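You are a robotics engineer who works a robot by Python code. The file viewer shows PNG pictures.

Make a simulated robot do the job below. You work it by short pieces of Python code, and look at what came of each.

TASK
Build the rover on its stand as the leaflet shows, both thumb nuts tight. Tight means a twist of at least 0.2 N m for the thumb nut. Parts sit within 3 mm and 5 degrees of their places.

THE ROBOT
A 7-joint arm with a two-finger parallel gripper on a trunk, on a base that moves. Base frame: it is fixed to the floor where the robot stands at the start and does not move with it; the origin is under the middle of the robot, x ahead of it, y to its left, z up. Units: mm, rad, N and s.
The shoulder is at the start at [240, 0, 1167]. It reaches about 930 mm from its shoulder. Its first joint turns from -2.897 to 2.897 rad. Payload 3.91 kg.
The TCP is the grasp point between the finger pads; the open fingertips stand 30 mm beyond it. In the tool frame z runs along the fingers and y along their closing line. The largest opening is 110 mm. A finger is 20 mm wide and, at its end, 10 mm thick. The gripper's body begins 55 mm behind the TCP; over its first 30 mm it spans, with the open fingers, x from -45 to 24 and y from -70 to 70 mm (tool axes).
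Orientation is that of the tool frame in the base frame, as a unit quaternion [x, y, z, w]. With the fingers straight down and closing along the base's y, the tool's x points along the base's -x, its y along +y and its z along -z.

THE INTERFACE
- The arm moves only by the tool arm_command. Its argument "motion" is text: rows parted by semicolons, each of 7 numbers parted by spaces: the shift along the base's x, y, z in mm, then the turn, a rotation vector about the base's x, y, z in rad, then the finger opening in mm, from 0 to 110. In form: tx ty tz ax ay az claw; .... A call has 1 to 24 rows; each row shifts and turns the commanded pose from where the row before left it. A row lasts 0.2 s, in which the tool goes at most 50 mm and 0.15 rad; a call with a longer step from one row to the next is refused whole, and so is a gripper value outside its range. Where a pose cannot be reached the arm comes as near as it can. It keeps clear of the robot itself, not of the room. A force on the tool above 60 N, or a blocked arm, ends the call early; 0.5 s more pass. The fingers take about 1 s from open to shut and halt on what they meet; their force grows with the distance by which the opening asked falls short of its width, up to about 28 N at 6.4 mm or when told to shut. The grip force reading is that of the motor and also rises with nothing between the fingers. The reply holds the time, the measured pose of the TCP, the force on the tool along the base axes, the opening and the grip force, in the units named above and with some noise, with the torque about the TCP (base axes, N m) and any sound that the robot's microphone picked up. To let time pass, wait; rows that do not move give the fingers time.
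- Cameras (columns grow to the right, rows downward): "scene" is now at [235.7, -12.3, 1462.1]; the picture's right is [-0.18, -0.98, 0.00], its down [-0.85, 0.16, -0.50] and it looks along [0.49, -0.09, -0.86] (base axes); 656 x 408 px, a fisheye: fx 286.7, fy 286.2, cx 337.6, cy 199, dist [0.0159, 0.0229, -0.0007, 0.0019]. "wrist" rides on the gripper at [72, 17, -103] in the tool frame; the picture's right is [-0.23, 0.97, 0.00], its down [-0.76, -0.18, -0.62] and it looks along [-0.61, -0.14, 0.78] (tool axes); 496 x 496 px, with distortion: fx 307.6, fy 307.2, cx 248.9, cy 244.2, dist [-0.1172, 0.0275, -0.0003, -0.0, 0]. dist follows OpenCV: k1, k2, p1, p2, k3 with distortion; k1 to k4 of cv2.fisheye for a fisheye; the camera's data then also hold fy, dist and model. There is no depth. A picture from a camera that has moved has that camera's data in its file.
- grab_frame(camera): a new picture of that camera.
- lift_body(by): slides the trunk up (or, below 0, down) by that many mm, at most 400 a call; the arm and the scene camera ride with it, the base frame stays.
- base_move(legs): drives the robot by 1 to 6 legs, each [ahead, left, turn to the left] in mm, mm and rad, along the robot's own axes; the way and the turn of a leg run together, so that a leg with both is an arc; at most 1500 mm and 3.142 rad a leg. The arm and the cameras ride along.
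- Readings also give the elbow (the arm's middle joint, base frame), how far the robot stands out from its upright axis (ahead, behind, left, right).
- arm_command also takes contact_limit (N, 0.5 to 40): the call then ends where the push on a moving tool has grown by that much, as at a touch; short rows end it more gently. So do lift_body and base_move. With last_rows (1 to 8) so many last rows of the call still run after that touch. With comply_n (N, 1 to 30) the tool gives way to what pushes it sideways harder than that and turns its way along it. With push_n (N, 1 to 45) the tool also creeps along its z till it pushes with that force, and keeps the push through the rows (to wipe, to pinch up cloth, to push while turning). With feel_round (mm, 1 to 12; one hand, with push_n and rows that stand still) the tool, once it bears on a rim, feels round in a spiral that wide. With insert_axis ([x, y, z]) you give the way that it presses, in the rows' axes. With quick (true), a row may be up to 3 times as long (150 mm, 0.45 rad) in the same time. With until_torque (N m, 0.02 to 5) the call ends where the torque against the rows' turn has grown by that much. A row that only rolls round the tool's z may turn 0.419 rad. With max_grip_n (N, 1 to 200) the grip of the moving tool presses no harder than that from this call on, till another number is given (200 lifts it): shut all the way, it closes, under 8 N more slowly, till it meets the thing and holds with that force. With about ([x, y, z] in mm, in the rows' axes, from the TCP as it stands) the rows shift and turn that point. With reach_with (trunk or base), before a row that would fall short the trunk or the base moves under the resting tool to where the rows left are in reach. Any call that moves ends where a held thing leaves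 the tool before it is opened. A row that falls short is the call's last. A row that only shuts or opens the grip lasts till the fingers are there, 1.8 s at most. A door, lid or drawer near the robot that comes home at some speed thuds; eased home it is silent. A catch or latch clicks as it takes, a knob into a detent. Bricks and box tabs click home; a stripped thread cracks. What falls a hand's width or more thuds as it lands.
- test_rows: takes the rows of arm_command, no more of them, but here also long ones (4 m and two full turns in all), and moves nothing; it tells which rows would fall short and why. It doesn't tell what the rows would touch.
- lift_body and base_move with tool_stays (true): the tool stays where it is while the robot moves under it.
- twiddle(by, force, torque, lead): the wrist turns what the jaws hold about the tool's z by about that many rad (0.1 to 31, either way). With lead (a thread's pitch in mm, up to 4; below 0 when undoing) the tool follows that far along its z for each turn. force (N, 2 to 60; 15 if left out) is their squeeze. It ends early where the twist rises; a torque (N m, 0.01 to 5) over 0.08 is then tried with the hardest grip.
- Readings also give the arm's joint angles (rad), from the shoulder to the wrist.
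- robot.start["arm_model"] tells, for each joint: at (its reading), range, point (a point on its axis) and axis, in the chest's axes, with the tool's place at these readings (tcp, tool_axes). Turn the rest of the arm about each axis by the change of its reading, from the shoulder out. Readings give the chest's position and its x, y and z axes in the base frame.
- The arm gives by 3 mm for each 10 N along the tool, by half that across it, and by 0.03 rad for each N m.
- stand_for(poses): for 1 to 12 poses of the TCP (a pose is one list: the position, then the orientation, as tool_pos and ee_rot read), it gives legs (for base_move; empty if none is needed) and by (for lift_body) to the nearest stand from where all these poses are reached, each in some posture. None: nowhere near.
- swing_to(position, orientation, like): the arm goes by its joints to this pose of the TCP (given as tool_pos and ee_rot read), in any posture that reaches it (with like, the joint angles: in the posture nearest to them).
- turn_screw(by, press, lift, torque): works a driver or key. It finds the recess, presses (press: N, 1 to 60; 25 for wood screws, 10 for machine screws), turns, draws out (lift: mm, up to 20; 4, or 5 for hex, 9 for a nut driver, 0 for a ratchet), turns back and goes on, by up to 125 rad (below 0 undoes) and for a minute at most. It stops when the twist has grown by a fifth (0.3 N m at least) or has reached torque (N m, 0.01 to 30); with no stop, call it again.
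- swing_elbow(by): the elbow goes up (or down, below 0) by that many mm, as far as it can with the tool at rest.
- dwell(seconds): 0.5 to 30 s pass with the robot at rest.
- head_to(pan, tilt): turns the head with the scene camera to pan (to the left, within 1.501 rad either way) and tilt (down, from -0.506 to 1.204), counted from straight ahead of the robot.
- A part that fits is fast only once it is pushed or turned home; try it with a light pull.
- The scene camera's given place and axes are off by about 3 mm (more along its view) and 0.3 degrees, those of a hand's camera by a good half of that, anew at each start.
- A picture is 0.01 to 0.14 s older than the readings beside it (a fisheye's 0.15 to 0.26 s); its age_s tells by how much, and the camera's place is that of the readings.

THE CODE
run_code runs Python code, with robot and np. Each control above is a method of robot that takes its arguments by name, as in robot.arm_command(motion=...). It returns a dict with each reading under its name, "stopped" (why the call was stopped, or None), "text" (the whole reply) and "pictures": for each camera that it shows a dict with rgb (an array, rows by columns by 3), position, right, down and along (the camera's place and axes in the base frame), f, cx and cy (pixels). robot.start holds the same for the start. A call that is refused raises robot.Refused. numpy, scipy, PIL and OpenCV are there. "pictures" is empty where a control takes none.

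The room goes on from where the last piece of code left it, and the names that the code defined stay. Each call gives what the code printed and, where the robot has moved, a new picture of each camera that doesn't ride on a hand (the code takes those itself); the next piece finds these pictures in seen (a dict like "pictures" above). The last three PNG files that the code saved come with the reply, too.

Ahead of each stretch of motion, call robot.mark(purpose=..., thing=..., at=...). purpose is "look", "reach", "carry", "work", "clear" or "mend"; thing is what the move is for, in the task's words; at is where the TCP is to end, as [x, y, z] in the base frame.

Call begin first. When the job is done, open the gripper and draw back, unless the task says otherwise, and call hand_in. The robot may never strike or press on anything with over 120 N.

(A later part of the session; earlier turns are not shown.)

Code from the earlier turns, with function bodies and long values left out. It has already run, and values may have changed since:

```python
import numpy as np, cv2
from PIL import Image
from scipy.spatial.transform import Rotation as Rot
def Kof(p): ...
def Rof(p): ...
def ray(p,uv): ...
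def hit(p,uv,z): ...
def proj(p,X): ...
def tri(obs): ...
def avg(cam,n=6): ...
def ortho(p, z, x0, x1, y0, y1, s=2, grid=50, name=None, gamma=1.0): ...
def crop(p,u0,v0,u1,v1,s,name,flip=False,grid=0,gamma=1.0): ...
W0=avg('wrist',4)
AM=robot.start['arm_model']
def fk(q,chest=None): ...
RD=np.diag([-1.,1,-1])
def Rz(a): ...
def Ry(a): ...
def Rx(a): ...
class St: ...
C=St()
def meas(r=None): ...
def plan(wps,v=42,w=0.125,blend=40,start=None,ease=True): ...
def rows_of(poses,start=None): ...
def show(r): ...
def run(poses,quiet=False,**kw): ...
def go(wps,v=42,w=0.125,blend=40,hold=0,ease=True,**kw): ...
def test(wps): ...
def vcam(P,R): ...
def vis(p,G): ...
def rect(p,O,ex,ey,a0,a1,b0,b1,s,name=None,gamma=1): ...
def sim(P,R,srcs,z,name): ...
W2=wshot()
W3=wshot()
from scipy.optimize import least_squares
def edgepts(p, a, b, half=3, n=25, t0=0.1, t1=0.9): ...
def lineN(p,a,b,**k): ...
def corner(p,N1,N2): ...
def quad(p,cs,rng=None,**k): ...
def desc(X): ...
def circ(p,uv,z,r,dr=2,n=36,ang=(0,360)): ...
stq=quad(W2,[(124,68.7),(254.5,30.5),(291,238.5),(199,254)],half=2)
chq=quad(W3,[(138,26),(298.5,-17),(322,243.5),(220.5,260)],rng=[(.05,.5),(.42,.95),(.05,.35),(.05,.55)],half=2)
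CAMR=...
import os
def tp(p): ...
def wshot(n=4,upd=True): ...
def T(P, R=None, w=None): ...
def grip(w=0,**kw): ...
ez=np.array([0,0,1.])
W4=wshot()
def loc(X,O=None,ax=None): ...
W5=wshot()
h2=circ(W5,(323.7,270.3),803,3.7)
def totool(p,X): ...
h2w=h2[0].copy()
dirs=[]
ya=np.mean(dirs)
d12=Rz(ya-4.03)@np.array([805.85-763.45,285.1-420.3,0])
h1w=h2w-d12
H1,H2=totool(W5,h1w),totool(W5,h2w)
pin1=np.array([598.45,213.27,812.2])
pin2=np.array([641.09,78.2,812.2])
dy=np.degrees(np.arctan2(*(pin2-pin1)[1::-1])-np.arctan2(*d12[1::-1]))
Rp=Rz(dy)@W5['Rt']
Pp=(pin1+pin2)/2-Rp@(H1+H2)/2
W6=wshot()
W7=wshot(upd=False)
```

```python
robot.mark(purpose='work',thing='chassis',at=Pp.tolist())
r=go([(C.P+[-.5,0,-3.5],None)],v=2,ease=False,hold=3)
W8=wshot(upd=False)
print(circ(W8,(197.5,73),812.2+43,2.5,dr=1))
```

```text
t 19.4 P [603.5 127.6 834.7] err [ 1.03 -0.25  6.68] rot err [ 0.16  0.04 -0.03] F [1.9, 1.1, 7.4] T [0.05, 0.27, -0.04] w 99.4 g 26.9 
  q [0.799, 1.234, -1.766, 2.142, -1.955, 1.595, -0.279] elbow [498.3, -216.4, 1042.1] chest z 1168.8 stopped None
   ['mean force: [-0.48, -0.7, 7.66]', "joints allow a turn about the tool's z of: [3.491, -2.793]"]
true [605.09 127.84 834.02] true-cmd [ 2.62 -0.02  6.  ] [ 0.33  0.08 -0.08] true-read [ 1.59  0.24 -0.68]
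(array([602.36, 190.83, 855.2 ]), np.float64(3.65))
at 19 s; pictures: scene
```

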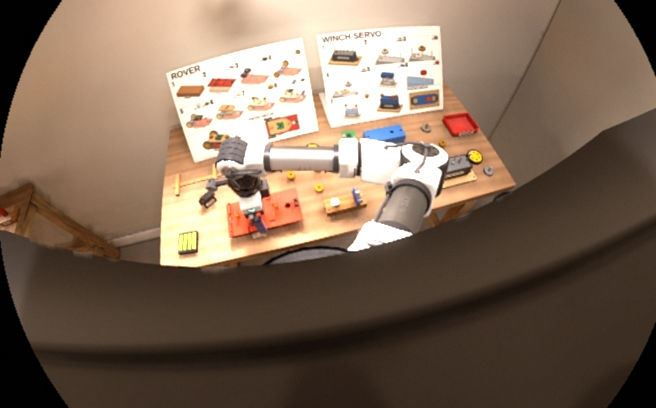

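```python
ZT=785.
print(hit(W3,[(148.5,185),(182.5,211)],ZT))
print('bottom corner',tri([(W3,(182.3,211.3)),(W4,(155,278.5))]))
crop(W3,115,175,195,255,10,'a.png',grid=5,gamma=.7);crop(W0,205,250,255,300,16,'b.png',grid=5,gamma=.7)
Image.fromarray(np.hstack([np.array(Image.open(n)) for n in ('a.png','b.png')])).save('c.png');os.remove('a.png');os.remove('b.png')
def Rt_(yaw,al,flip=False): return Rz(yaw)@Ry(-al)@(Rz(-180) if flip else np.eye(3))@RD
def chain(poses,step=60):
    out=[];P,R=C.P,C.R
    for p,r in poses: out.append((p,r))
    return out
for flip in (False,True):
    print('flip',flip)
    mid=[([620,150,930],Rz(-30 if not flip else -120)@RD)]
    test([([603,128,900],None)]+mid+[([740,330,900],Rt_(34,-45,flip)),([700,303,832],Rt_(34,-45,flip)),([700,303,900],Rt_(34,-45,flip)),([620,240,920],Rt_(20,0,flip)),([540,188,900],Rt_(4,45,flip)),([540,188,846],Rt_(4,45,flip))])
```

```text
[[676.36 308.64 785.  ]
 [699.34 277.41 785.  ]]
bottom corner (array([699.22, 277.19, 785.22]), [0.1, 0.1])
flip False
would fall short: row 3, 4, 7 (row 3: joint 6 at its end (1 is at the shoulder); short by 21.0 mm and 0.14 rad; another posture of the arm reaches the last pose; with reach_with the robot looks for a place from which the rows are in reach)
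flip True
would fall short: row 3, 4, 7 (row 3: joint 6 at its end (1 is at the shoulder); short by 22.0 mm and 0.087 rad; another posture of the arm reaches the last pose; with reach_with the robot looks for a place from which the rows are in reach)
at 19 s; pictures: scene, c.png
```

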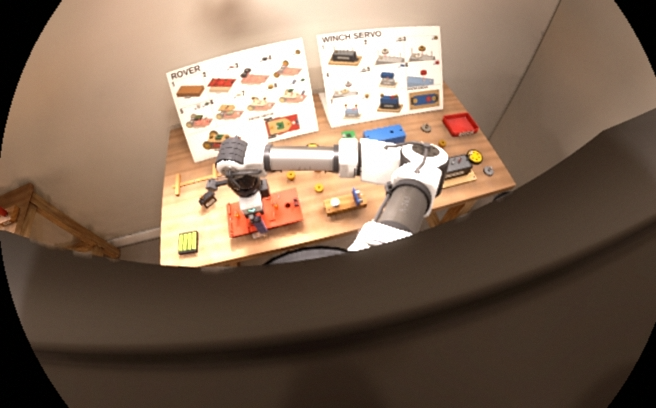

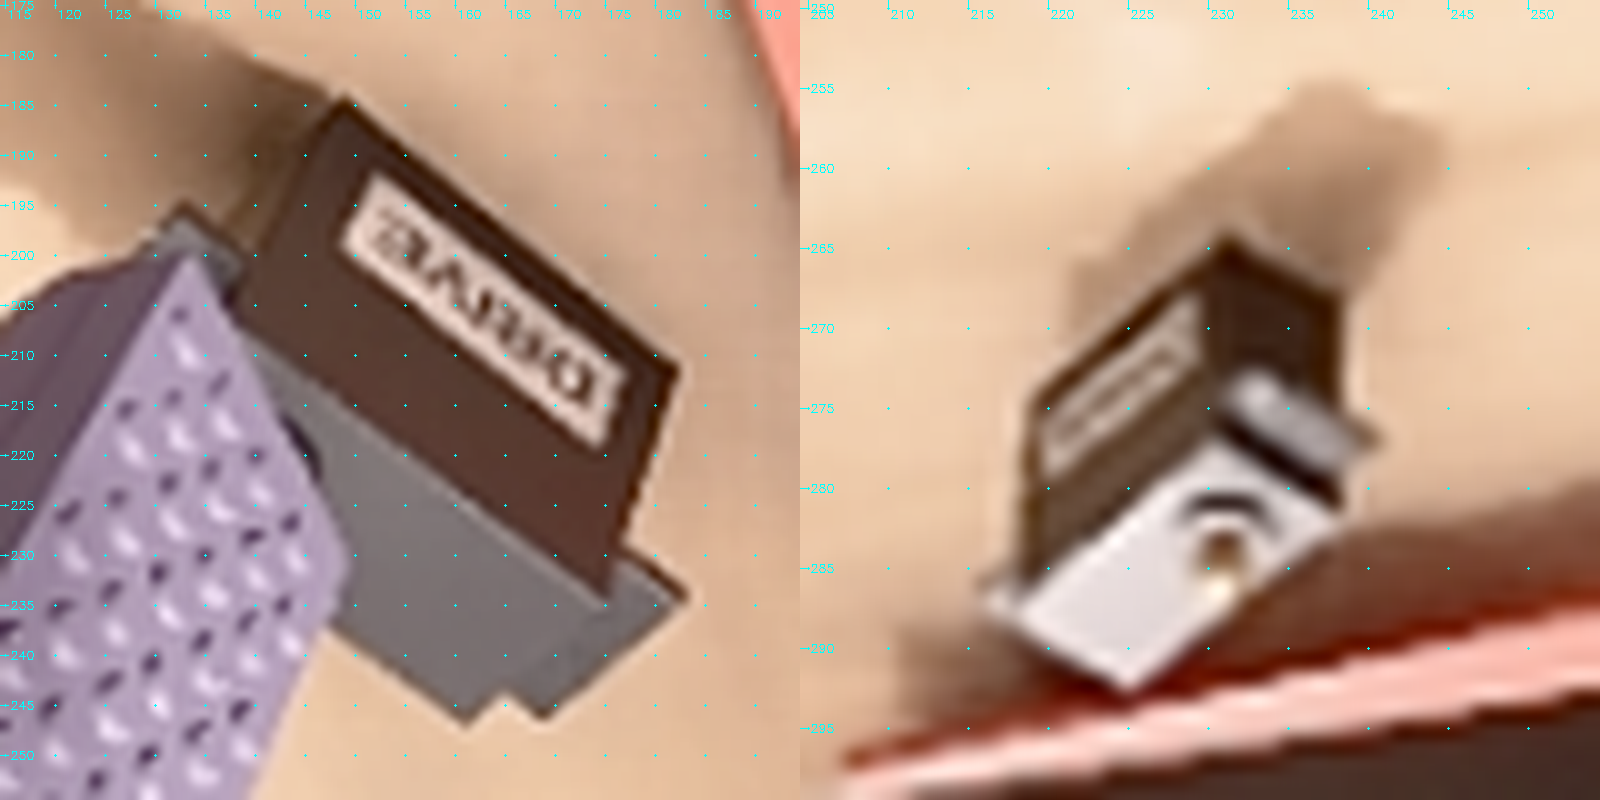

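```python
LIM=np.array(AM['range'])
def rv(a,t): return Rot.from_rotvec(np.array(a,float)*t).as_matrix()
def RZm(t): c,s=np.cos(t),np.sin(t);return np.array([[c,s,0],[-s,c,0],[0,0,1]])   # about -z
def RYm(t): c,s=np.cos(t),np.sin(t);return np.array([[c,0,-s],[0,1,0],[s,0,c]])   # about -y
def zyz(M):
    # M = RZm(a) RYm(b) RZm(c), b>0
    v=M[:,2];b=np.arccos(np.clip(v[2],-1,1));a=np.arctan2(v[1],-v[0]);N=(RZm(a)@RYm(b)).T@M;c=np.arctan2(N[0,1],N[0,0]);return a,b,c
def wrap(a): return (a+np.pi)%(2*np.pi)-np.pi
UE=np.array([35.3,0,-360.]);UW=np.array([-35.3,0,-360.])
def ik(P,R,sh,head=0.,psis=np.radians(np.arange(-180,180,5))):
    H=Rz(np.degrees(head));W=H.T@(np.array(P)-R[:,2]*205-sh);Rr=H.T@R;d=np.linalg.norm(W);L=np.linalg.norm(UE)
    if d>2*L-1: return []
    q4=2*np.arccos(d/2/L)+2*np.arctan2(35.3,360);w0=UE+RYm(q4)@UW
    n0=w0/d;e0=UE-n0*(UE@n0);e0/=np.linalg.norm(e0);B0=np.c_[n0,e0,np.cross(n0,e0)]
    n=W/d;u=np.array([0,0,1.])-n*n[2];u/=np.linalg.norm(u);v=np.cross(n,u);out=[]
    for ps in psis:
        e=u*np.cos(ps)+v*np.sin(ps);M=np.c_[n,e,np.cross(n,e)]@B0.T
        # the elbow bends so that it lies on the far side from e0
        q1,q2,q3=zyz(M);N=(M@RYm(q4)).T@Rr@RD.T;a,b,c=zyz(N)
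        for q5,q6,q7 in ((a,b,c),(wrap(a+np.pi),-b,wrap(c+np.pi))):
            q=np.array([q1,q2,q3,q4,q5,q6,q7]);m=np.min(np.minimum(q-LIM[:,0],LIM[:,1]-q));out.append((m,np.degrees(ps),q,H@(M@UE)+sh))
    return out
P,R=meas();sh=np.array(C.last['chest position'])+[100,0,0]
o=ik(P,R,sh,psis=np.radians(np.arange(-180,180,1)));q0=np.array(C.last['joint angles']);b=min(o,key=lambda x:np.abs(x[2]-q0).sum());print(b,q0,C.last['elbow'])
```

```text
(np.float64(0.41374721974120665), np.float64(102.0), array([ 0.8 ,  1.24, -1.77,  2.14, -1.95,  1.59, -0.28]), array([ 499.72, -218.49, 1045.33])) [ 0.8   1.23 -1.77  2.14 -1.96  1.59 -0.28] [498.3, -216.4, 1042.1]
at 19 s; pictures: none, as the robot has not moved
```

```python
def tcp_of(tip,R,d=30): return np.array(tip,float)-R[:,2]*d
def best(P,R,sh,head=0,pos6=True):
    o=ik(P,R,np.array(sh,float),head,psis=np.radians(np.arange(-130,131,10)))
    if pos6: o=[x for x in o if x[2][5]>0]
    return max(o,key=lambda x:x[0]) if o else None
keys={}
for b in (45,):
    R=Rt_(36,-b);keys['S1 pick far side']=(tcp_of([681,288,809],R),R)
    R=Rt_(4,90-b);keys['near place']=(tcp_of([565,188,825],R),R)
    R=Rt_(-13,b);keys['S2 pick']=(tcp_of([755,-130,809],R),R)
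    R=Rt_(4,-b);keys['far place']=(tcp_of([640,194,825],R),R)
    R=Rt_(4,-b);keys['far wheel']=(tcp_of([672,205,822],R),R)
    R=Rt_(4,b);keys['near wheel']=(tcp_of([525,195,822],R),R)
for k,(P,R) in keys.items():
    print(k,P,'wrist',P-205*R[:,2])
    for bx in (-150,-75,0,75,130):
        s=''
        for by in (-300,-150,0,150,300,450):
            x=best(P,R,[240+bx,by,1167]);s+='   ---      ' if x is None else '%5.2f(%4d) '%(x[0],x[1])
        print('  bx %4d'%bx,s)
```

```text
S1 pick far side [698.16 300.47 830.21] wrist [815.43 385.67 975.17]
  bx -150    ---         ---         ---         ---         ---         ---      
  bx  -75    ---         ---         ---       0.13( -50)  0.38( -59)  0.47( -70) 
  bx    0    ---         ---       0.07( -50)  0.36( -59)  0.51( -70)  0.60( -80) 
  bx   75    ---         ---       0.25(  59)  0.40( -70)  0.54( -80)  0.64( -90) 
  bx  130    ---         ---       0.37(  59)  0.46( -70)  0.57( -80)  0.67( -90) 
near place [543.84 186.52 846.21] wrist [399.23 176.41 991.17]
  bx -150  0.54(  70)  0.49( -70)  0.27(-119)  0.02(  80)  0.24( 119)  0.47(  70) 
  bx  -75  0.53(  70)  0.46( -70)  0.21(-119) -0.12(-100)  0.14( -59)  0.40(  70) 
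  bx    0  0.52( -70)  0.38( -70)  0.07(-119) -0.20( -29) -0.01( -80)  0.28( -70) 
  bx   75  0.60( -80)  0.32( -59) -0.03(-100) -0.22(-130) -0.12(-130)  0.19( -59) 
  bx  130  0.50( -70)  0.31(  59) -0.06(-100) -0.35( -90) -0.16( -90)  0.17( -59) 
S2 pick [ 734.33 -125.23  830.21] wrist [593.09 -92.62 975.17]
  bx -150  0.42(  70)  0.45( -90)  0.33(  59)  0.52(  70)  0.55( -70)    ---      
  bx  -75  0.48( -70)  0.31(-100)  0.19(  70)  0.38(  90)  0.46( -70)  0.42( -90) 
  bx    0  0.49( -80)  0.21(-119)  0.07( -80)  0.31( 100)  0.50(  70)  0.56( -70) 
  bx   75  0.39( -80)  0.13(-130) -0.04( 100)  0.30( 119)  0.49(  70)  0.54( -70) 
  bx  130  0.27( -80)  0.08(-130) -0.10( 130)  0.31( 110)  0.46(  70)  0.53( -70) 
far place [661.16 195.48 846.21] wrist [805.77 205.59 991.17]
  bx -150    ---         ---         ---         ---         ---         ---      
  bx  -75    ---         ---       0.23(  50)  0.25(  50)  0.27( -59)  0.24( -50) 
  bx    0    ---       0.32(  59)  0.41(  59)  0.38(  59)  0.40( -59)  0.42( -70) 
  bx   75    ---       0.49(  70)  0.51(  70)  0.41(  70)  0.51( -70)  0.53( -70) 
  bx  130  0.45(  70)  0.54(  80)  0.51(  80)  0.49(  70)  0.50( -80)  0.62( -80) 
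far wheel [693.16 206.48 843.21] wrist [837.77 216.59 988.17]
  bx -150    ---         ---         ---         ---         ---         ---      
  bx  -75    ---         ---         ---       0.16(  50)  0.20( -50)    ---      
  bx    0    ---         ---       0.33(  59)  0.32(  59)  0.38( -59)  0.39( -59) 
  bx   75    ---       0.41(  59)  0.44(  70)  0.39( -59)  0.46( -70)  0.53( -70) 
  bx  130  0.29(  59)  0.54(  70)  0.52(  70)  0.46(  70)  0.50( -70)  0.56( -80) 
near wheel [503.84 193.52 843.21] wrist [359.23 183.41 988.17]
  bx -150  0.53(  70)  0.48( -70)  0.28(-119) -0.06(-100)  0.20( 130)  0.46(  80) 
  bx  -75  0.52( -70)  0.45( -70)  0.15(-119) -0.19(  29)  0.05( -70)  0.32( -70) 
  bx    0  0.57( -80)  0.33( -59)  0.03(-110) -0.16(-100) -0.08(-130)  0.21( -70) 
  bx   75  0.52( -80)  0.32(  59) -0.04( -90) -0.27( -90) -0.16(-130)  0.16( -59) 
  bx  130  0.46( -70)  0.31( -59) -0.05(-130) -0.38( -90) -0.17( -80)  0.15( -59)
at 19 s; pictures: none, as the robot has not moved
```

```python
print(hit(W0,[(72,21),(163,0)],0),hit(W2,[(54,183),(0,95)],0),hit(W2,[(150,295)],300))
def prof(P,R,sh):
    o=[x for x in ik(P,R,np.array(sh,float),psis=np.radians(np.arange(-120,121,15))) if x[2][5]>0]
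    return ' '.join('%5.2f'%x[0] for x in o)
print(np.arange(-120,121,15))
for b in (30,35,40,45):
    R=Rt_(36,-b)
    for dz in (0,50): print(b,dz,prof(tcp_of([681,288,809+dz],R),R,[240,0,1167]))
sh2=[300,-170,1167]
for flip in (False,True):
  print('flip',flip)
  for nm,tip,yaw,al in [('near',[565,188,825],4,50),('nearh',[565,188,870],4,50),('S2',[755,-130,809],-13,45),('far',[640,194,825],4,-45),('farh',[640,194,870],4,-45),('farW',[690,205,822],4,-45),('nearW',[510,195,822],4,45)]:
    R=Rt_(yaw,al,flip);print('%6s'%nm,prof(tcp_of(tip,R),R,sh2))
```

```text
[[ 126.54 -173.13    0.  ]
 [ 156.39  156.4     0.  ]] [[-171.2  -167.41    0.  ]
 [-194.91  164.75    0.  ]] [ 182.19 -506.95  300.  ]
[-120 -105  -90  -75  -60  -45  -30  -15    0   15   30   45   60   75   90  105  120]
30 0 -0.06  0.07  0.20  0.32  0.33  0.19 -0.06 -0.31 -0.58 -0.31 -0.06  0.18  0.26  0.30  0.18  0.05 -0.08
30 50 -0.13  0.00  0.14  0.27  0.36  0.22 -0.03 -0.30 -0.58 -0.30 -0.03  0.20  0.29  0.25  0.12 -0.02 -0.15
35 0 -0.10  0.01  0.12  0.22  0.28  0.18 -0.06 -0.32 -0.58 -0.32 -0.06  0.13  0.21  0.20  0.10 -0.01 -0.12
35 50 -0.18 -0.06  0.06  0.18  0.28  0.21 -0.04 -0.31 -0.58 -0.31 -0.04  0.16  0.24  0.15  0.04 -0.08 -0.20
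40 0 -0.14 -0.06  0.03  0.12  0.20  0.14 -0.07 -0.32 -0.58 -0.32 -0.07  0.08  0.14  0.10  0.01 -0.07 -0.16
40 50 -0.22 -0.12 -0.02  0.08  0.16  0.18 -0.05 -0.31 -0.58 -0.31 -0.05  0.11  0.15  0.06 -0.04 -0.14 -0.24
45 0 -0.17 -0.11 -0.06 -0.01  0.04  0.06 -0.07 -0.32 -0.58 -0.32 -0.07 -0.02  0.02 -0.02 -0.07 -0.13 -0.18
45 50 -0.26 -0.19 -0.11 -0.03  0.04  0.09 -0.06 -0.32 -0.58 -0.32 -0.06  0.06  0.02 -0.05 -0.12 -0.20 -0.28
flip False
  near  0.23  0.24  0.14 -0.01  0.31  0.14 -0.06 -0.30 -0.58 -0.30 -0.06  0.14  0.31  0.16  0.03 -0.07 -0.24
 nearh  0.25  0.17  0.09  0.01 -0.05  0.16  0.01 -0.26 -0.58 -0.26  0.01  0.16  0.30  0.12 -0.03 -0.14 -0.19
    S2  0.20  0.16  0.08 -0.03 -0.18 -0.21 -0.08 -0.32 -0.58 -0.32 -0.08  0.11  0.14  0.07 -0.01 -0.11 -0.22
   far -0.36 -0.25 -0.12 -0.13 -0.10 -0.05 -0.06 -0.32 -0.58 -0.32 -0.06  0.18  0.41  0.41  0.30  0.18  0.05
  farh -0.44 -0.32 -0.18 -0.13 -0.12 -0.06 -0.04 -0.30 -0.58 -0.30 -0.04  0.21  0.44  0.38  0.27  0.15  0.01
  farW -0.25 -0.18 -0.09 -0.01  0.06  0.09 -0.07 -0.32 -0.58 -0.32 -0.07  0.18  0.31  0.25  0.18  0.09  0.01
 nearW  0.12  0.20  0.29  0.26  0.32  0.16 -0.04 -0.29 -0.58 -0.29 -0.04  0.16  0.33  0.18  0.02 -0.11 -0.18
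flip True
  near  0.23  0.31  0.41  0.41  0.31  0.14 -0.06 -0.30 -0.58 -0.30 -0.06  0.14  0.31  0.16  0.03 -0.07 -0.24
 nearh  0.27  0.32  0.35  0.35  0.35  0.05 -0.08 -0.26 -0.58 -0.26  0.01  0.16  0.30  0.12 -0.03 -0.14 -0.19
    S2  0.20  0.16  0.08 -0.03 -0.18 -0.21 -0.08 -0.32 -0.58 -0.32 -0.08  0.11  0.14  0.07 -0.01 -0.11 -0.22
   far -0.36 -0.25 -0.12  0.02  0.15  0.18 -0.06 -0.32 -0.58 -0.32 -0.06  0.18  0.41  0.41  0.30  0.18  0.05
  farh -0.44 -0.32 -0.18 -0.04  0.10  0.21 -0.04 -0.30 -0.58 -0.30 -0.04  0.21  0.44  0.38  0.27  0.15  0.01
  farW -0.25 -0.18 -0.09 -0.01  0.08  0.17 -0.07 -0.32 -0.58 -0.32 -0.07  0.18  0.31  0.25  0.18  0.09  0.01
 nearW  0.12  0.20  0.29  0.39  0.33  0.01 -0.10 -0.29 -0.58 -0.29 -0.04  0.12  0.23  0.18  0.02 -0.11 -0.18
at 19 s; pictures: none, as the robot has not moved
```

```python
R1=Rt_(36.3,-35);tip1=np.array([679.8,287.1,785+22.3])+Rz(36.3)@[3.2,0,0]
hov=tcp_of(tip1,R1)+[0,0,55]
P0=C.P+[0,0,6]
wps=[(P0+[0,0,72],None,110),([645,215,925],Rt_(-25,-15),90),(hov,R1,74)]
test([(P0,None)]+wps+[(tcp_of(tip1,R1),R1)])
print(hov)
```

```text
every row is in reach
[696.25 299.18 886.87]
at 19 s; pictures: scene
```

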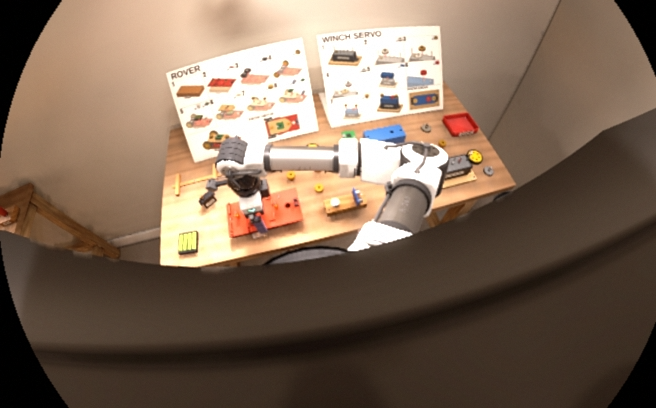

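```python
robot.mark(purpose='clear',thing='chassis',at=(P0+[0,0,72]).tolist())
r=run([(C.P+[.5,0,4.5],C.R.copy(),90.),(C.P+[.5,0,4.5],C.R.copy(),110.),(C.P+[.5,0,4.5],C.R.copy(),110.)])
if r['width']>107:
    robot.mark(purpose='reach',thing='first drive servo',at=hov.tolist())
    r=go(wps,w=.14,blend=25,hold=1)
    W9=wshot()
    crop(W9,0,0,496,330,3,'w.png',grid=20)
```

```text
t 20.3 P [605.4 129.5 832.7] err [2.43 1.65 0.18] rot err [ 0.16  0.04 -0.03] F [0.4, 0.7, -0.3] T [0.01, -0.02, -0.02] w 109.9 g 0.0 
  q [0.798, 1.236, -1.765, 2.138, -1.955, 1.595, -0.279] elbow [501.0, -216.8, 1043.8] chest z 1168.7 stopped None
   ['mean force: [0.08, -0.28, -0.52]', "joints allow a turn about the tool's z of: [3.491, -2.793]"]
t 25.9 P [695.9 298.1 886.8] err [-0.35 -1.08 -0.07] rot err [-0.15  0.11 -0.21] F [0.9, -0.1, 0.5] T [-0.01, 0.01, -0.03] w 74.2 g 0.0 
  q [-0.119, 1.487, -1.785, 0.949, -1.251, 1.902, -2.683] elbow [591.4, 74.9, 1131.4] chest z 1168.9 stopped None
   ["joints allow a turn about the tool's z of: [5.934, -0.349]"]
true [694.95 298.28 888.53] true-cmd [-1.3  -0.9   1.65] [-0.26  0.15 -0.23] true-read [-0.95  0.18  1.73]
at 26 s; pictures: scene, w.png
```

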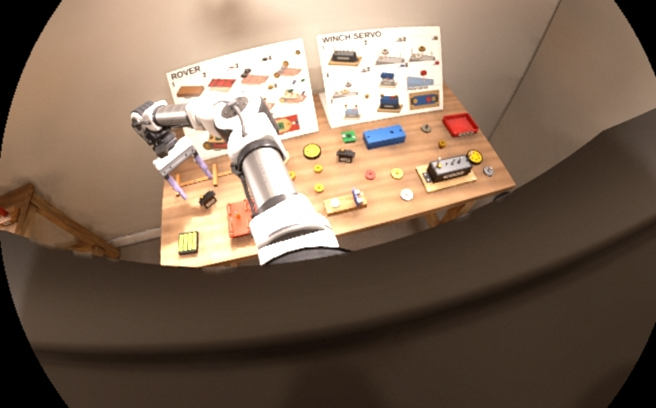

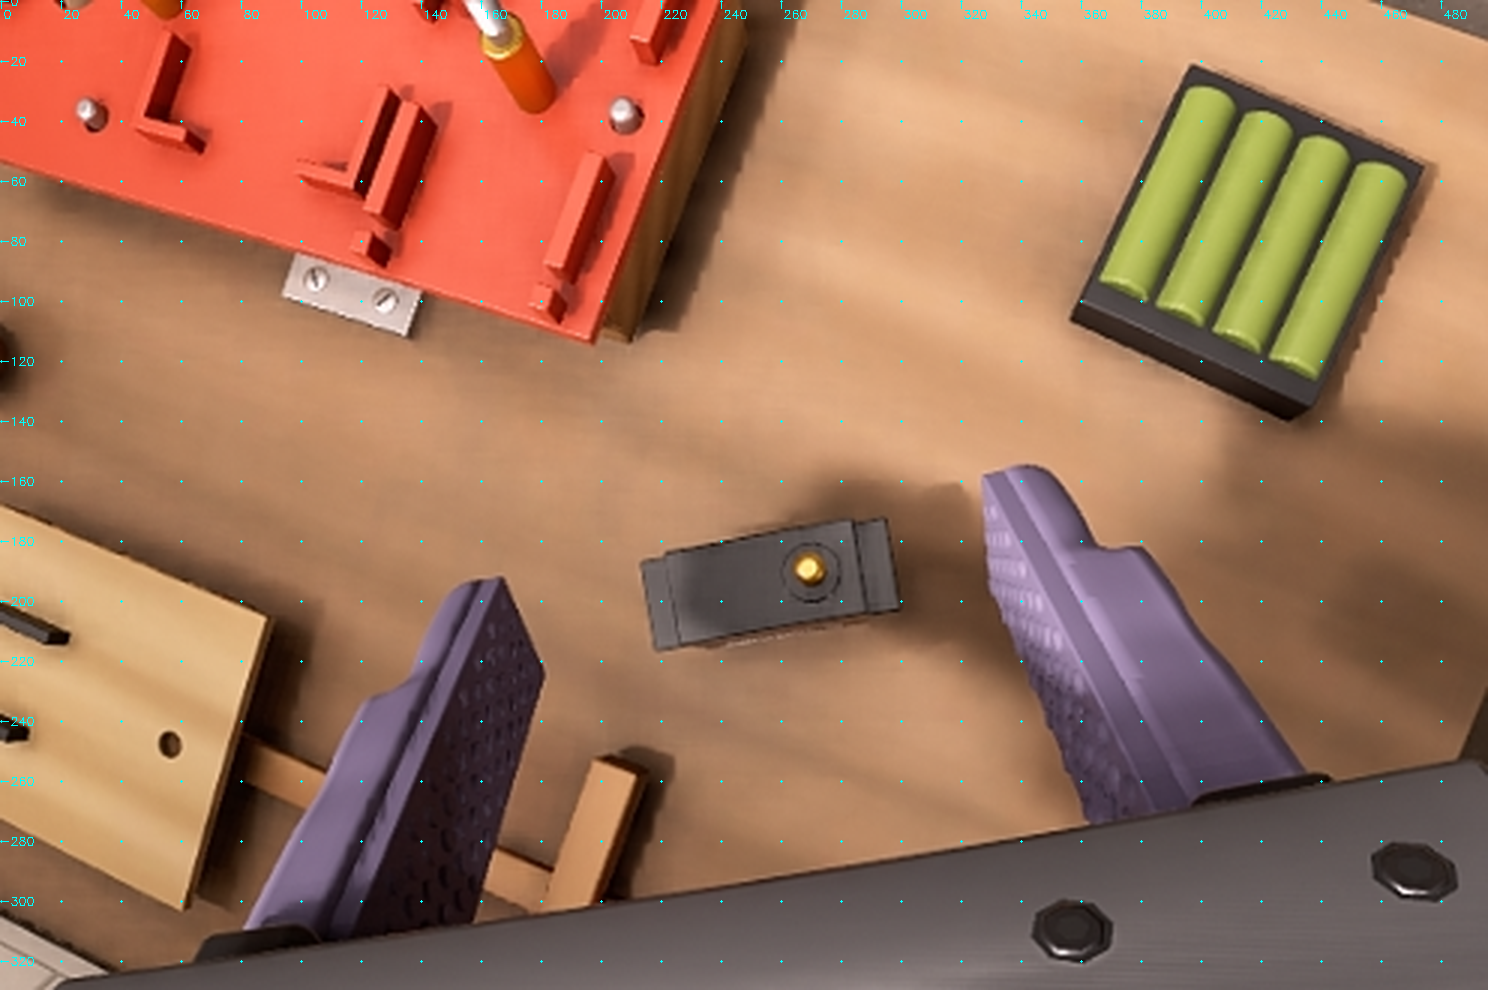

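```python
def tiles(items,name,half=10,s=14,cols=5,gamma=1.0):
    ts=[]
    for p,(u,v),*lab in items:
        n=2*half*s;M=np.array([[1/s,0,u-half+.5/s],[0,1/s,v-half+.5/s]])
        im=cv2.warpAffine(p['rgb'],M,(n,n),flags=cv2.INTER_CUBIC|cv2.WARP_INVERSE_MAP)
        im=np.ascontiguousarray((255*(im/255.)**gamma).astype(np.uint8));c=n//2
        for k in range(-half+2,half,2):
            for a,b in (((c+k*s,c),0),((c,c+k*s),0)): cv2.circle(im,a,1 if k else 2,(0,255,255),-1)
        cv2.putText(im,'%s %.1f,%.1f'%(lab[0] if lab else '',u,v),(3,14),0,.45,(0,255,0),1);cv2.rectangle(im,(0,0),(n-1,n-1),(255,255,255),1);ts.append(im)
    while len(ts)%cols: ts.append(np.zeros_like(ts[0]))
    Image.fromarray(np.vstack([np.hstack(ts[i:i+cols]) for i in range(0,len(ts),cols)])).save(name)
def px(x,y,s=3): return ((x+.5)/s-.5,(y+.5)/s-.5)
F={'pin1':[(W2,(189.5,68.1)),(W9,px(623,110))],
'pin2':[(W2,(281.2,240.2)),(W7,px(988,824)),(W9,px(86,108))],
'scr1':[(W2,px(855,384)),(W3,(171,300)),(W9,px(385,299))],
'scr2':[(W2,px(868,467)),(W9,px(316,277))],
'dh':[(W2,px(1404,350)),(W9,px(170,744))],
'dc':[(W2,px(1235,307)),(W9,px(267,617))],
'sv':[(W3,(175,234.7)),(W9,px(682,646))],
'sv2':[(W3,(161,247.3)),(W9,px(666,552))],
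'bat':[(W3,px(152,577)),(W9,px(1079,302))],
'bat2':[(W3,px(55,392)),(W9,px(1312,405))],
}
tiles([(p,uv,k) for k,v in F.items() for p,uv in v],'t.png',cols=6,gamma=.8)
for k,v in F.items(): print(k,*tri(v))
crop(W9,200,160,310,230,14,'c.png',grid=5,gamma=.7)
```

```text
pin1 [599.87 214.36 824.78] [0.28, 0.28]
pin2 [640.97  85.41 825.27] [0.1, 1.05, 1.01]
scr1 [652.07 159.88 789.64] [1.2, 1.53, 2.6]
scr2 [653.77 143.17 799.7 ] [0.45, 0.45]
dh [776.93 161.73 810.82] [1.03, 1.03]
dc [735.64 174.7  810.14] [0.95, 0.95]
sv [698.09 274.36 818.31] [0.46, 0.46]
sv2 [681.27 262.41 818.03] [0.36, 0.36]
bat [586.47 319.99 792.05] [0.28, 0.28]
bat2 [586.78 378.2  792.08] [1.17, 1.17]
at 26 s; pictures: t.png, c.png
```

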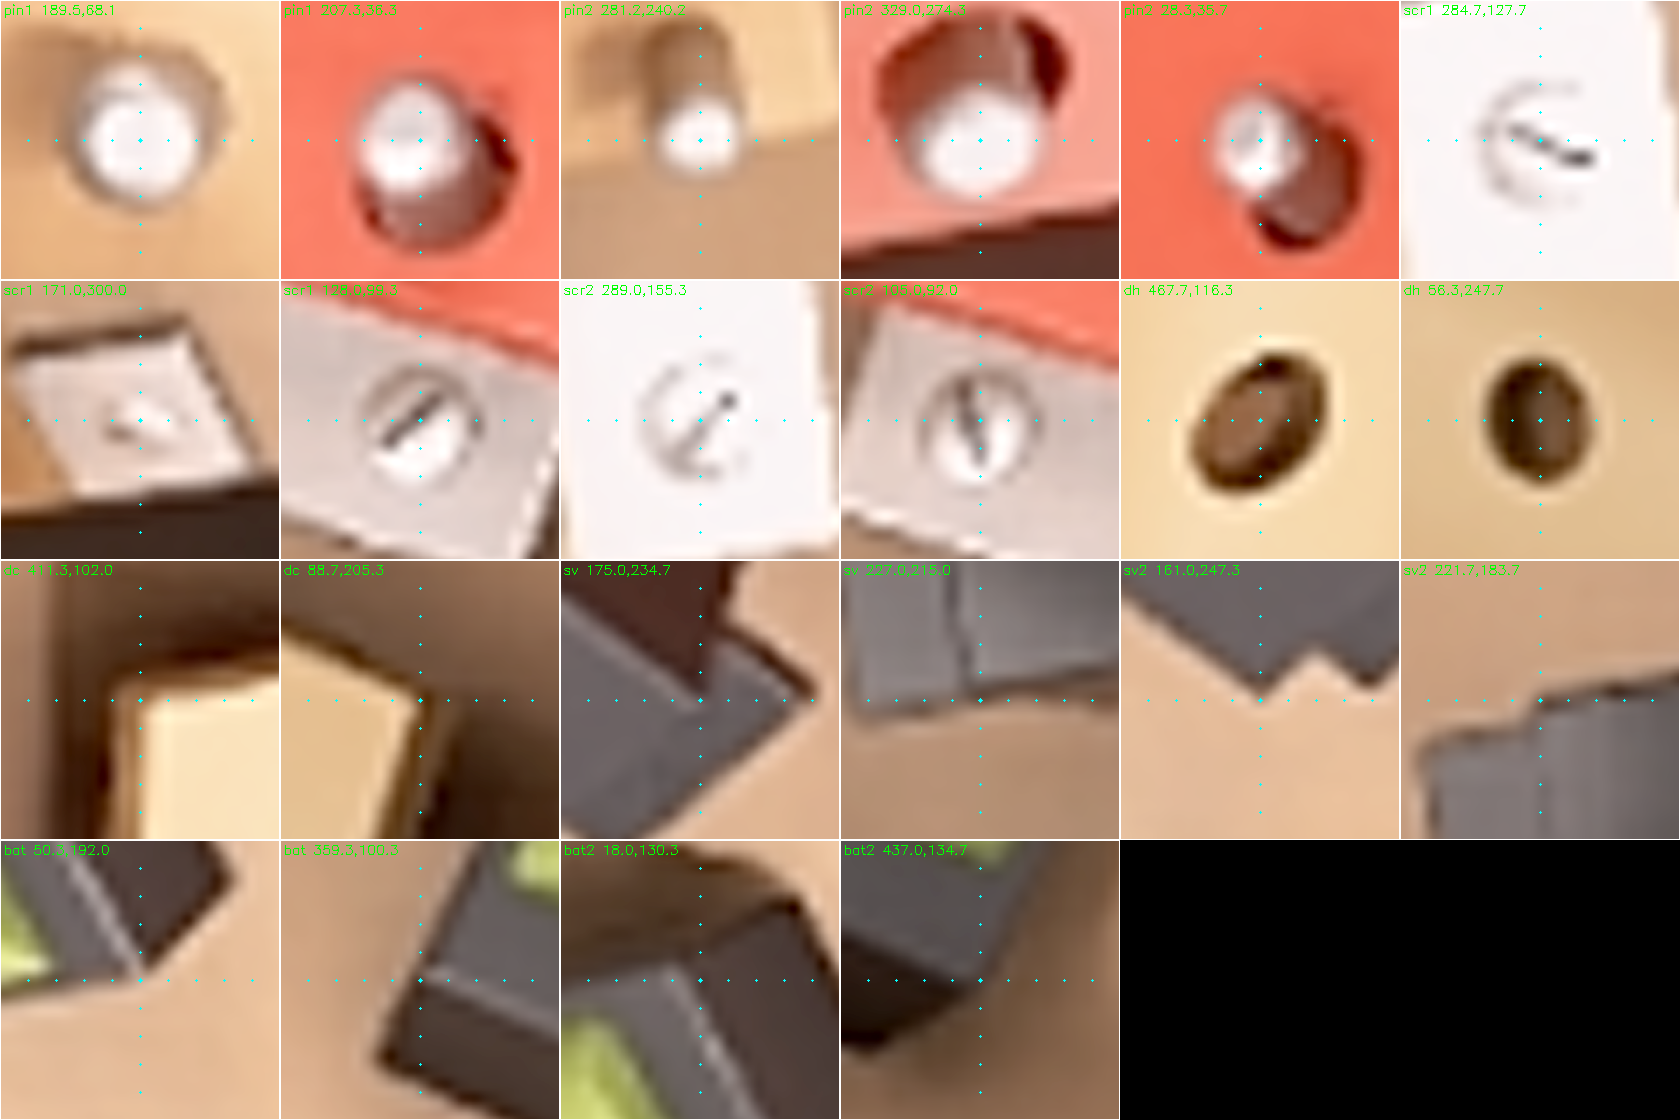

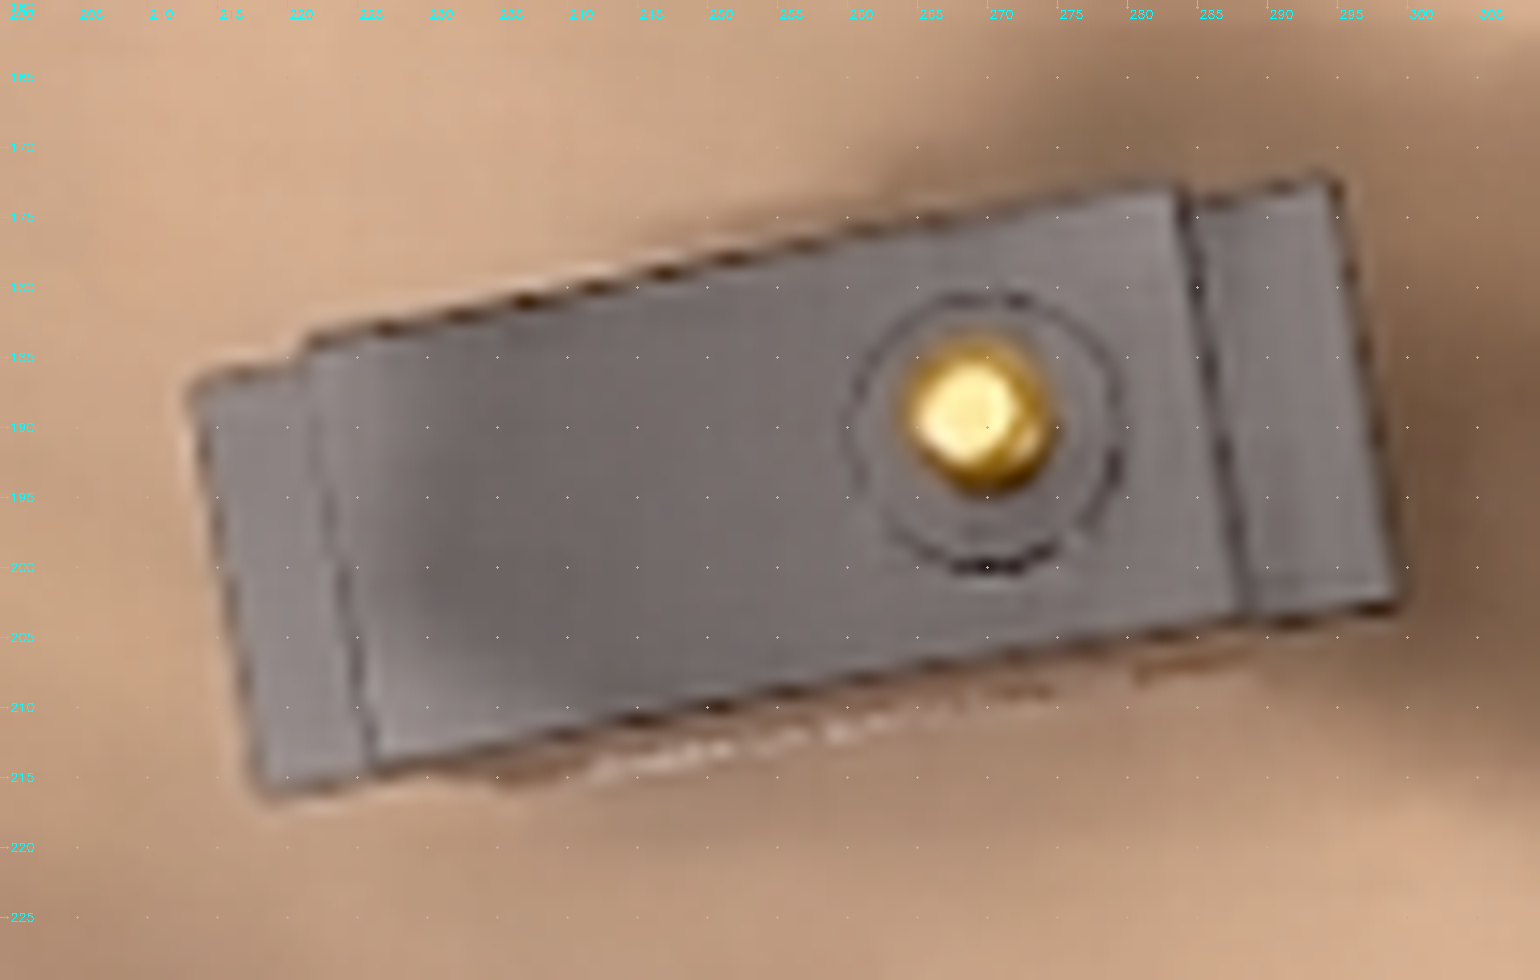

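```python
F={'pin1':[(W2,(189.5,68.3)),(W9,(206.6,35.4))],
'pin2':[(W2,(281.2,240.3)),(W7,(328.8,274.9)),(W9,(27.9,35.3))],
'scr1':[(W2,(285.4,128.05)),(W9,(127.5,99.2))],
'scr2':[(W2,(289.4,155.5)),(W9,(104.4,92.0))],
'dh':[(W2,(467.6,116.5)),(W9,(56.2,247.8))],
'dc':[(W2,(411.4,101.9)),(W9,(88.9,205.5))],
'sv':[(W3,(175.2,234.8)),(W9,(226.1,214.4))],
'sv2':[(W3,(161,247.2)),(W9,(221.3,183.7))],
'bat':[(W3,(50.4,191.8)),(W9,(359.7,99.6)),(W0,(233,237.7))],
'bat2':[(W3,(16.2,128.9)),(W9,(437.1,135)),(W0,(264.8,231.8))],
'pl1':[(W2,(292.5,114.7)),(W3,(174.3,294.2)),(W9,px(408,334))],
'pl2':[(W2,px(899,492)),(W9,px(283,296))],
'chc':[(W2,(405.2,8.7)),(W3,chq[3])],
'st1':[(W2,stq[1]+[0,.5]),(W3,(135.3,273))],
'st0':[(W2,stq[0]+[0,.5]),(W0,(173.1,236.9))],
'h2':[(W4,proj(W4,circ(W4,(323.7,270.3),803,3.7)[0])),(W3,proj(W3,circ(W3,(298.6,199.7),803,3.8)[0]))],
'svb':[(W3,(182.5,211.3)),(W4,(155,278.5))],
'post':[(W4,(188,75.3)),(W3,(223.5,68.3))]}
FING=[(110,[(133.2,199.5),(149.5,231.3),(366.9,150.0),(366.7,187.7)]),(74.2,[px(500,577),px(546,675),px(982,475),px(987,587)])]
tiles([(W9,u) for u in FING[1][1]]+[F['pl1'][2],F['pl2'][0],F['pl2'][1],F['bat'][2],F['bat2'][2],F['pl1'][0]],'t.png',cols=5,gamma=.8)
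def corr(p,x):
    q=dict(p);R=Rof(p);Rt=R@CAMR.T
    q['position']=p['position']+Rt@x[:3];M=Rt@Rot.from_rotvec(np.radians(x[3:6])).as_matrix()@CAMR
    q['right'],q['down'],q['along']=M.T;return q
def bundle(F,FING,sp=1.6,sr=.17,sv=0.15,verbose=True):
    keys=list(F);views=[]
    for k in keys:
        for p,_ in F[k]:
            if not any(p is v for v in views): views.append(p)
    X0=np.array([tri(F[k])[0] for k in keys]);nv=len(views)
    def res(x,det=False):
        cs=[corr(v,x[:6]) for v in views]
        for i,c in enumerate(cs): c['position']=c['position']+x[8+3*i:11+3*i]
        X=x[8+3*nv:].reshape(-1,3);r=[];D={}
        for j,k in enumerate(keys):
            D[k]=[proj(cs[[p is v for v in views].index(True)],X[j])-uv for p,uv in F[k]];r+=list(np.ravel(D[k])/.4)
        c=corr(vcam([0,0,0],np.eye(3)),x[:6])
        for w,uv in FING:
            h=w/2+x[6];e=proj(c,[[10,-h,30+x[7]],[-10,-h,30+x[7]],[10,h,30+x[7]],[-10,h,30+x[7]]])-uv;D['f%d'%w]=e;r+=list(e.ravel()/.6)
        r+=list(x[:3]/sp)+list(x[3:6]/sr)+[x[6]/3,x[7]/1.]+list(x[8:8+3*nv]/sv)
        return D if det else np.array(r)
    f=least_squares(res,np.r_[np.zeros(8+3*nv),X0.ravel()],loss='soft_l1');cov=np.linalg.inv(f.jac.T@f.jac)
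    print('mount',f.x[:8],'sd',np.sqrt(np.diag(cov))[:8],'cost',f.cost)
    X=dict(zip(keys,f.x[8+3*nv:].reshape(-1,3)))
    if verbose:
        print('view shifts',f.x[8:8+3*nv].reshape(-1,3).ravel())
        for k,v in res(f.x,True).items(): print(k,X.get(k),np.ravel(v))
    return f.x[:6],X
MX,XF=bundle(F,FING)
bundle(F,[],verbose=False);bundle(F,FING,sv=.8,verbose=False);
```

```text
mount [-1.72 -1.18  0.34 -0.18 -0.05 -0.09  0.87 -3.63] sd [0.55 0.26 1.06 0.08 0.09 0.07 0.33 0.68] cost 24.65215112623666
view shifts [ 0.14 -0.03  0.11  0.01 -0.03 -0.19 -0.04  0.02 -0.03 -0.2  -0.1   0.09 -0.01  0.06 -0.01  0.06  0.08 -0.01]
pin1 [598.5  211.44 818.06] [-0.3  -0.08 -0.31  0.18]
pin2 [641.25  78.26 818.67] [ 0.24 -0.12 -0.2  -0.12 -0.26 -0.06]
scr1 [652.91 159.18 790.92] [ 0.03  0.02  0.03 -0.02]
scr2 [654.49 137.48 790.77] [ 0.14  0.08  0.14 -0.08]
dh [781.53 157.41 803.06] [ 0.38  0.27  0.58 -0.21]
dc [738.97 170.87 801.93] [ 0.42  0.24  0.63 -0.22]
sv [699.3  274.78 821.55] [ 0.28  0.16  0.22 -0.08]
sv2 [683.08 263.85 822.04] [ 0.19  0.12  0.15 -0.06]
bat [590.15 320.07 796.4 ] [-0.16  0.11 -0.18  0.05  1.18 -0.17]
bat2 [590.1  377.72 796.49] [-1.12  0.12 -0.58  0.21  0.73 -0.14]
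pl1 [658.78 167.15 787.16] [-0.33 -0.08 -0.16 -0.02 -0.41  0.35]
pl2 [662.01 128.46 787.92] [ 0.05  0.03  0.05 -0.03]
chc [726.89 225.97 803.62] [ 0.12  0.09 -0.22 -0.15]
st1 [638.72 224.01 807.28] [-0.01 -0.    0.01  0.  ]
st0 [556.09 217.34 807.05] [ 0.01 -0.04 -0.11  0.  ]
h2 [805.52 282.14 801.43] [ 0.15 -0.05 -0.25  0.07]
svb [698.88 274.89 784.42] [-0.15 -0.07  0.1   0.04]
post [765.48 396.63 846.45] [-0.02 -0.12  0.04  0.35]
f110 None [-0.25 -0.2   0.1  -0.01 -0.39 -0.38  0.05  0.9 ]
f74 None [ 0.27 -0.46 -0.4   0.16 -0.4  -0.58  1.22  0.24]
mount [-2.12 -1.06  0.42 -0.15 -0.   -0.08 -0.    0.  ] sd [0.71 0.44 1.36 0.09 0.1  0.08 3.   1.  ] cost 17.52939296879586
mount [-1.4  -0.85  1.1  -0.09  0.03 -0.09  1.22 -1.9 ] sd [0.61 0.34 1.48 0.1  0.11 0.1  0.4  1.32] cost 13.775012461295171
at 26 s; pictures: t.png
```

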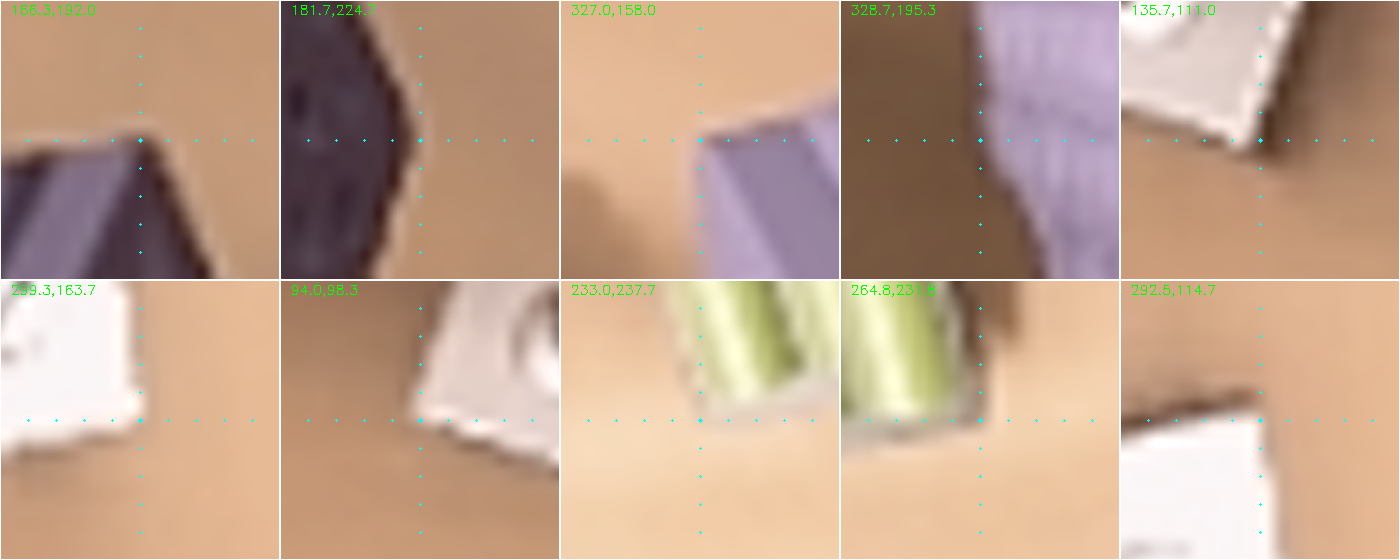

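```python
MX=np.array([-1.9,-1.15,.5,-.17,-.03,-.09])
def K(p): return corr(p,MX)
def ktri(o): return tri([(K(p),uv) for p,uv in o])
c9=K(W9)
tq=quad(c9,[(221.3,183.7),(284,172.5),(288.3,203.6),(226.1,214.4)],half=1.5);X=hit(c9,tq,821.8);desc(X);sc=X.mean(0);print(sc)
print('tab',ktri([(W3,(183,234.8)),(W9,(218.2,216.6))]),ktri([(W3,(168.6,246.7)),(W9,(212.8,186.7))]),ktri([(W3,(132.6,195.8)),(W9,(299.4,202.8))]))
tb=np.array([(212.8,186.7),(294.6,172.0),(299.4,202.8),(218.2,216.6)]);desc(hit(c9,tb,815))
print('boss',circ(c9,(269.8,190.4),825,6,dr=1),'shaft',hit(c9,(268.7,188.9),833))
# chassis on the stand
c8=K(W8)
Nl=lineN(c8,(61,38),(193,298),t0=.02,t1=.98,n=40,half=2);Nr=lineN(c8,(350,5),(358.5,272),t0=.02,t1=.98,n=40,half=2)
def lineXY(p,N,z):
    d=np.cross(N,ez);d/=np.linalg.norm(d);d*=np.sign(d[1] if abs(d[1])>abs(d[0]) else d[0]);n=np.array([N[0],N[1],0]);o=p['position'];t=-(z-o[2])*N[2]/(n@n)
    return np.array([o[0],o[1],z])+n*t,d
for z in (811,812,813):
    (a,da),(b,db)=lineXY(c8,Nl,z),lineXY(c8,Nr,z);print(z,a,b,np.linalg.norm(a-b),np.degrees(np.arctan2(da[1],da[0]))-90,np.degrees(np.arctan2(db[1],db[0]))-90)
Nf=lineN(c9,(0,54),(198,114.3),t0=.03,t1=.45,half=2);Nf2=lineN(c9,(0,54),(198,114.3),t0=.72,t1=.97,half=2);Nb=lineN(c9,(198,114.3),(238,0),half=2)
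for N in (Nf,Nf2,Nb): a,da=lineXY(c9,N,812);print(a,np.degrees(np.arctan2(da[1],da[0])))
print(hit(c9,corner(c9,Nf2,Nb),812))
ortho(c9,820,560,680,120,240,s=10,grid=10,name='o.png');ortho(c8,820,540,665,80,225,s=10,grid=10,name='o2.png',gamma=1.5)
```

```text
[683.14 263.57 821.8 ] len 39.3 dir 125.28
[660.42 295.67 821.8 ] len 19.4 dir 34.13
[676.49 306.57 821.8 ] len 39.3 dir -53.48
[699.87 275.   821.8 ] len 20.3 dir -145.66
[679.98 285.2  821.8 ]
tab (array([703.37, 269.11, 814.34]), [0.05, 0.05]) (array([686.86, 257.67, 814.29]), [0.34, 0.34]) (array([673.05, 313.08, 814.08]), [0.09, 0.09])
[687.11 257.62 815.  ] len 53.8 dir 124.42
[656.71 301.99 815.  ] len 19.8 dir 34.32
[673.04 313.14 815.  ] len 53.4 dir -55.39
[703.35 269.21 815.  ] len 20.0 dir -144.49
boss (array([674.44, 293.96, 825.  ]), np.float64(11.88)) shaft [674.52 293.53 833.  ]
811 [549.48 193.79 811.  ] [649.7  201.64 811.  ] 100.52602681334209 4.516924088094271 4.404436924429817
812 [550.   193.83 812.  ] [649.43 201.62 812.  ] 99.72819704825557 4.516924088094271 4.404436924429817
813 [550.53 193.88 813.  ] [649.16 201.6  813.  ] 98.93036728316903 4.516924088094271 4.404436924429817
[640.68 308.97 812.  ] 94.36081772626102
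[640.47 308.94 812.  ] 94.37805405543452
[693.48 228.28 812.  ] 4.3340110897081425
[646.9  224.74 812.  ]
at 26 s; pictures: o.png, o2.png
```

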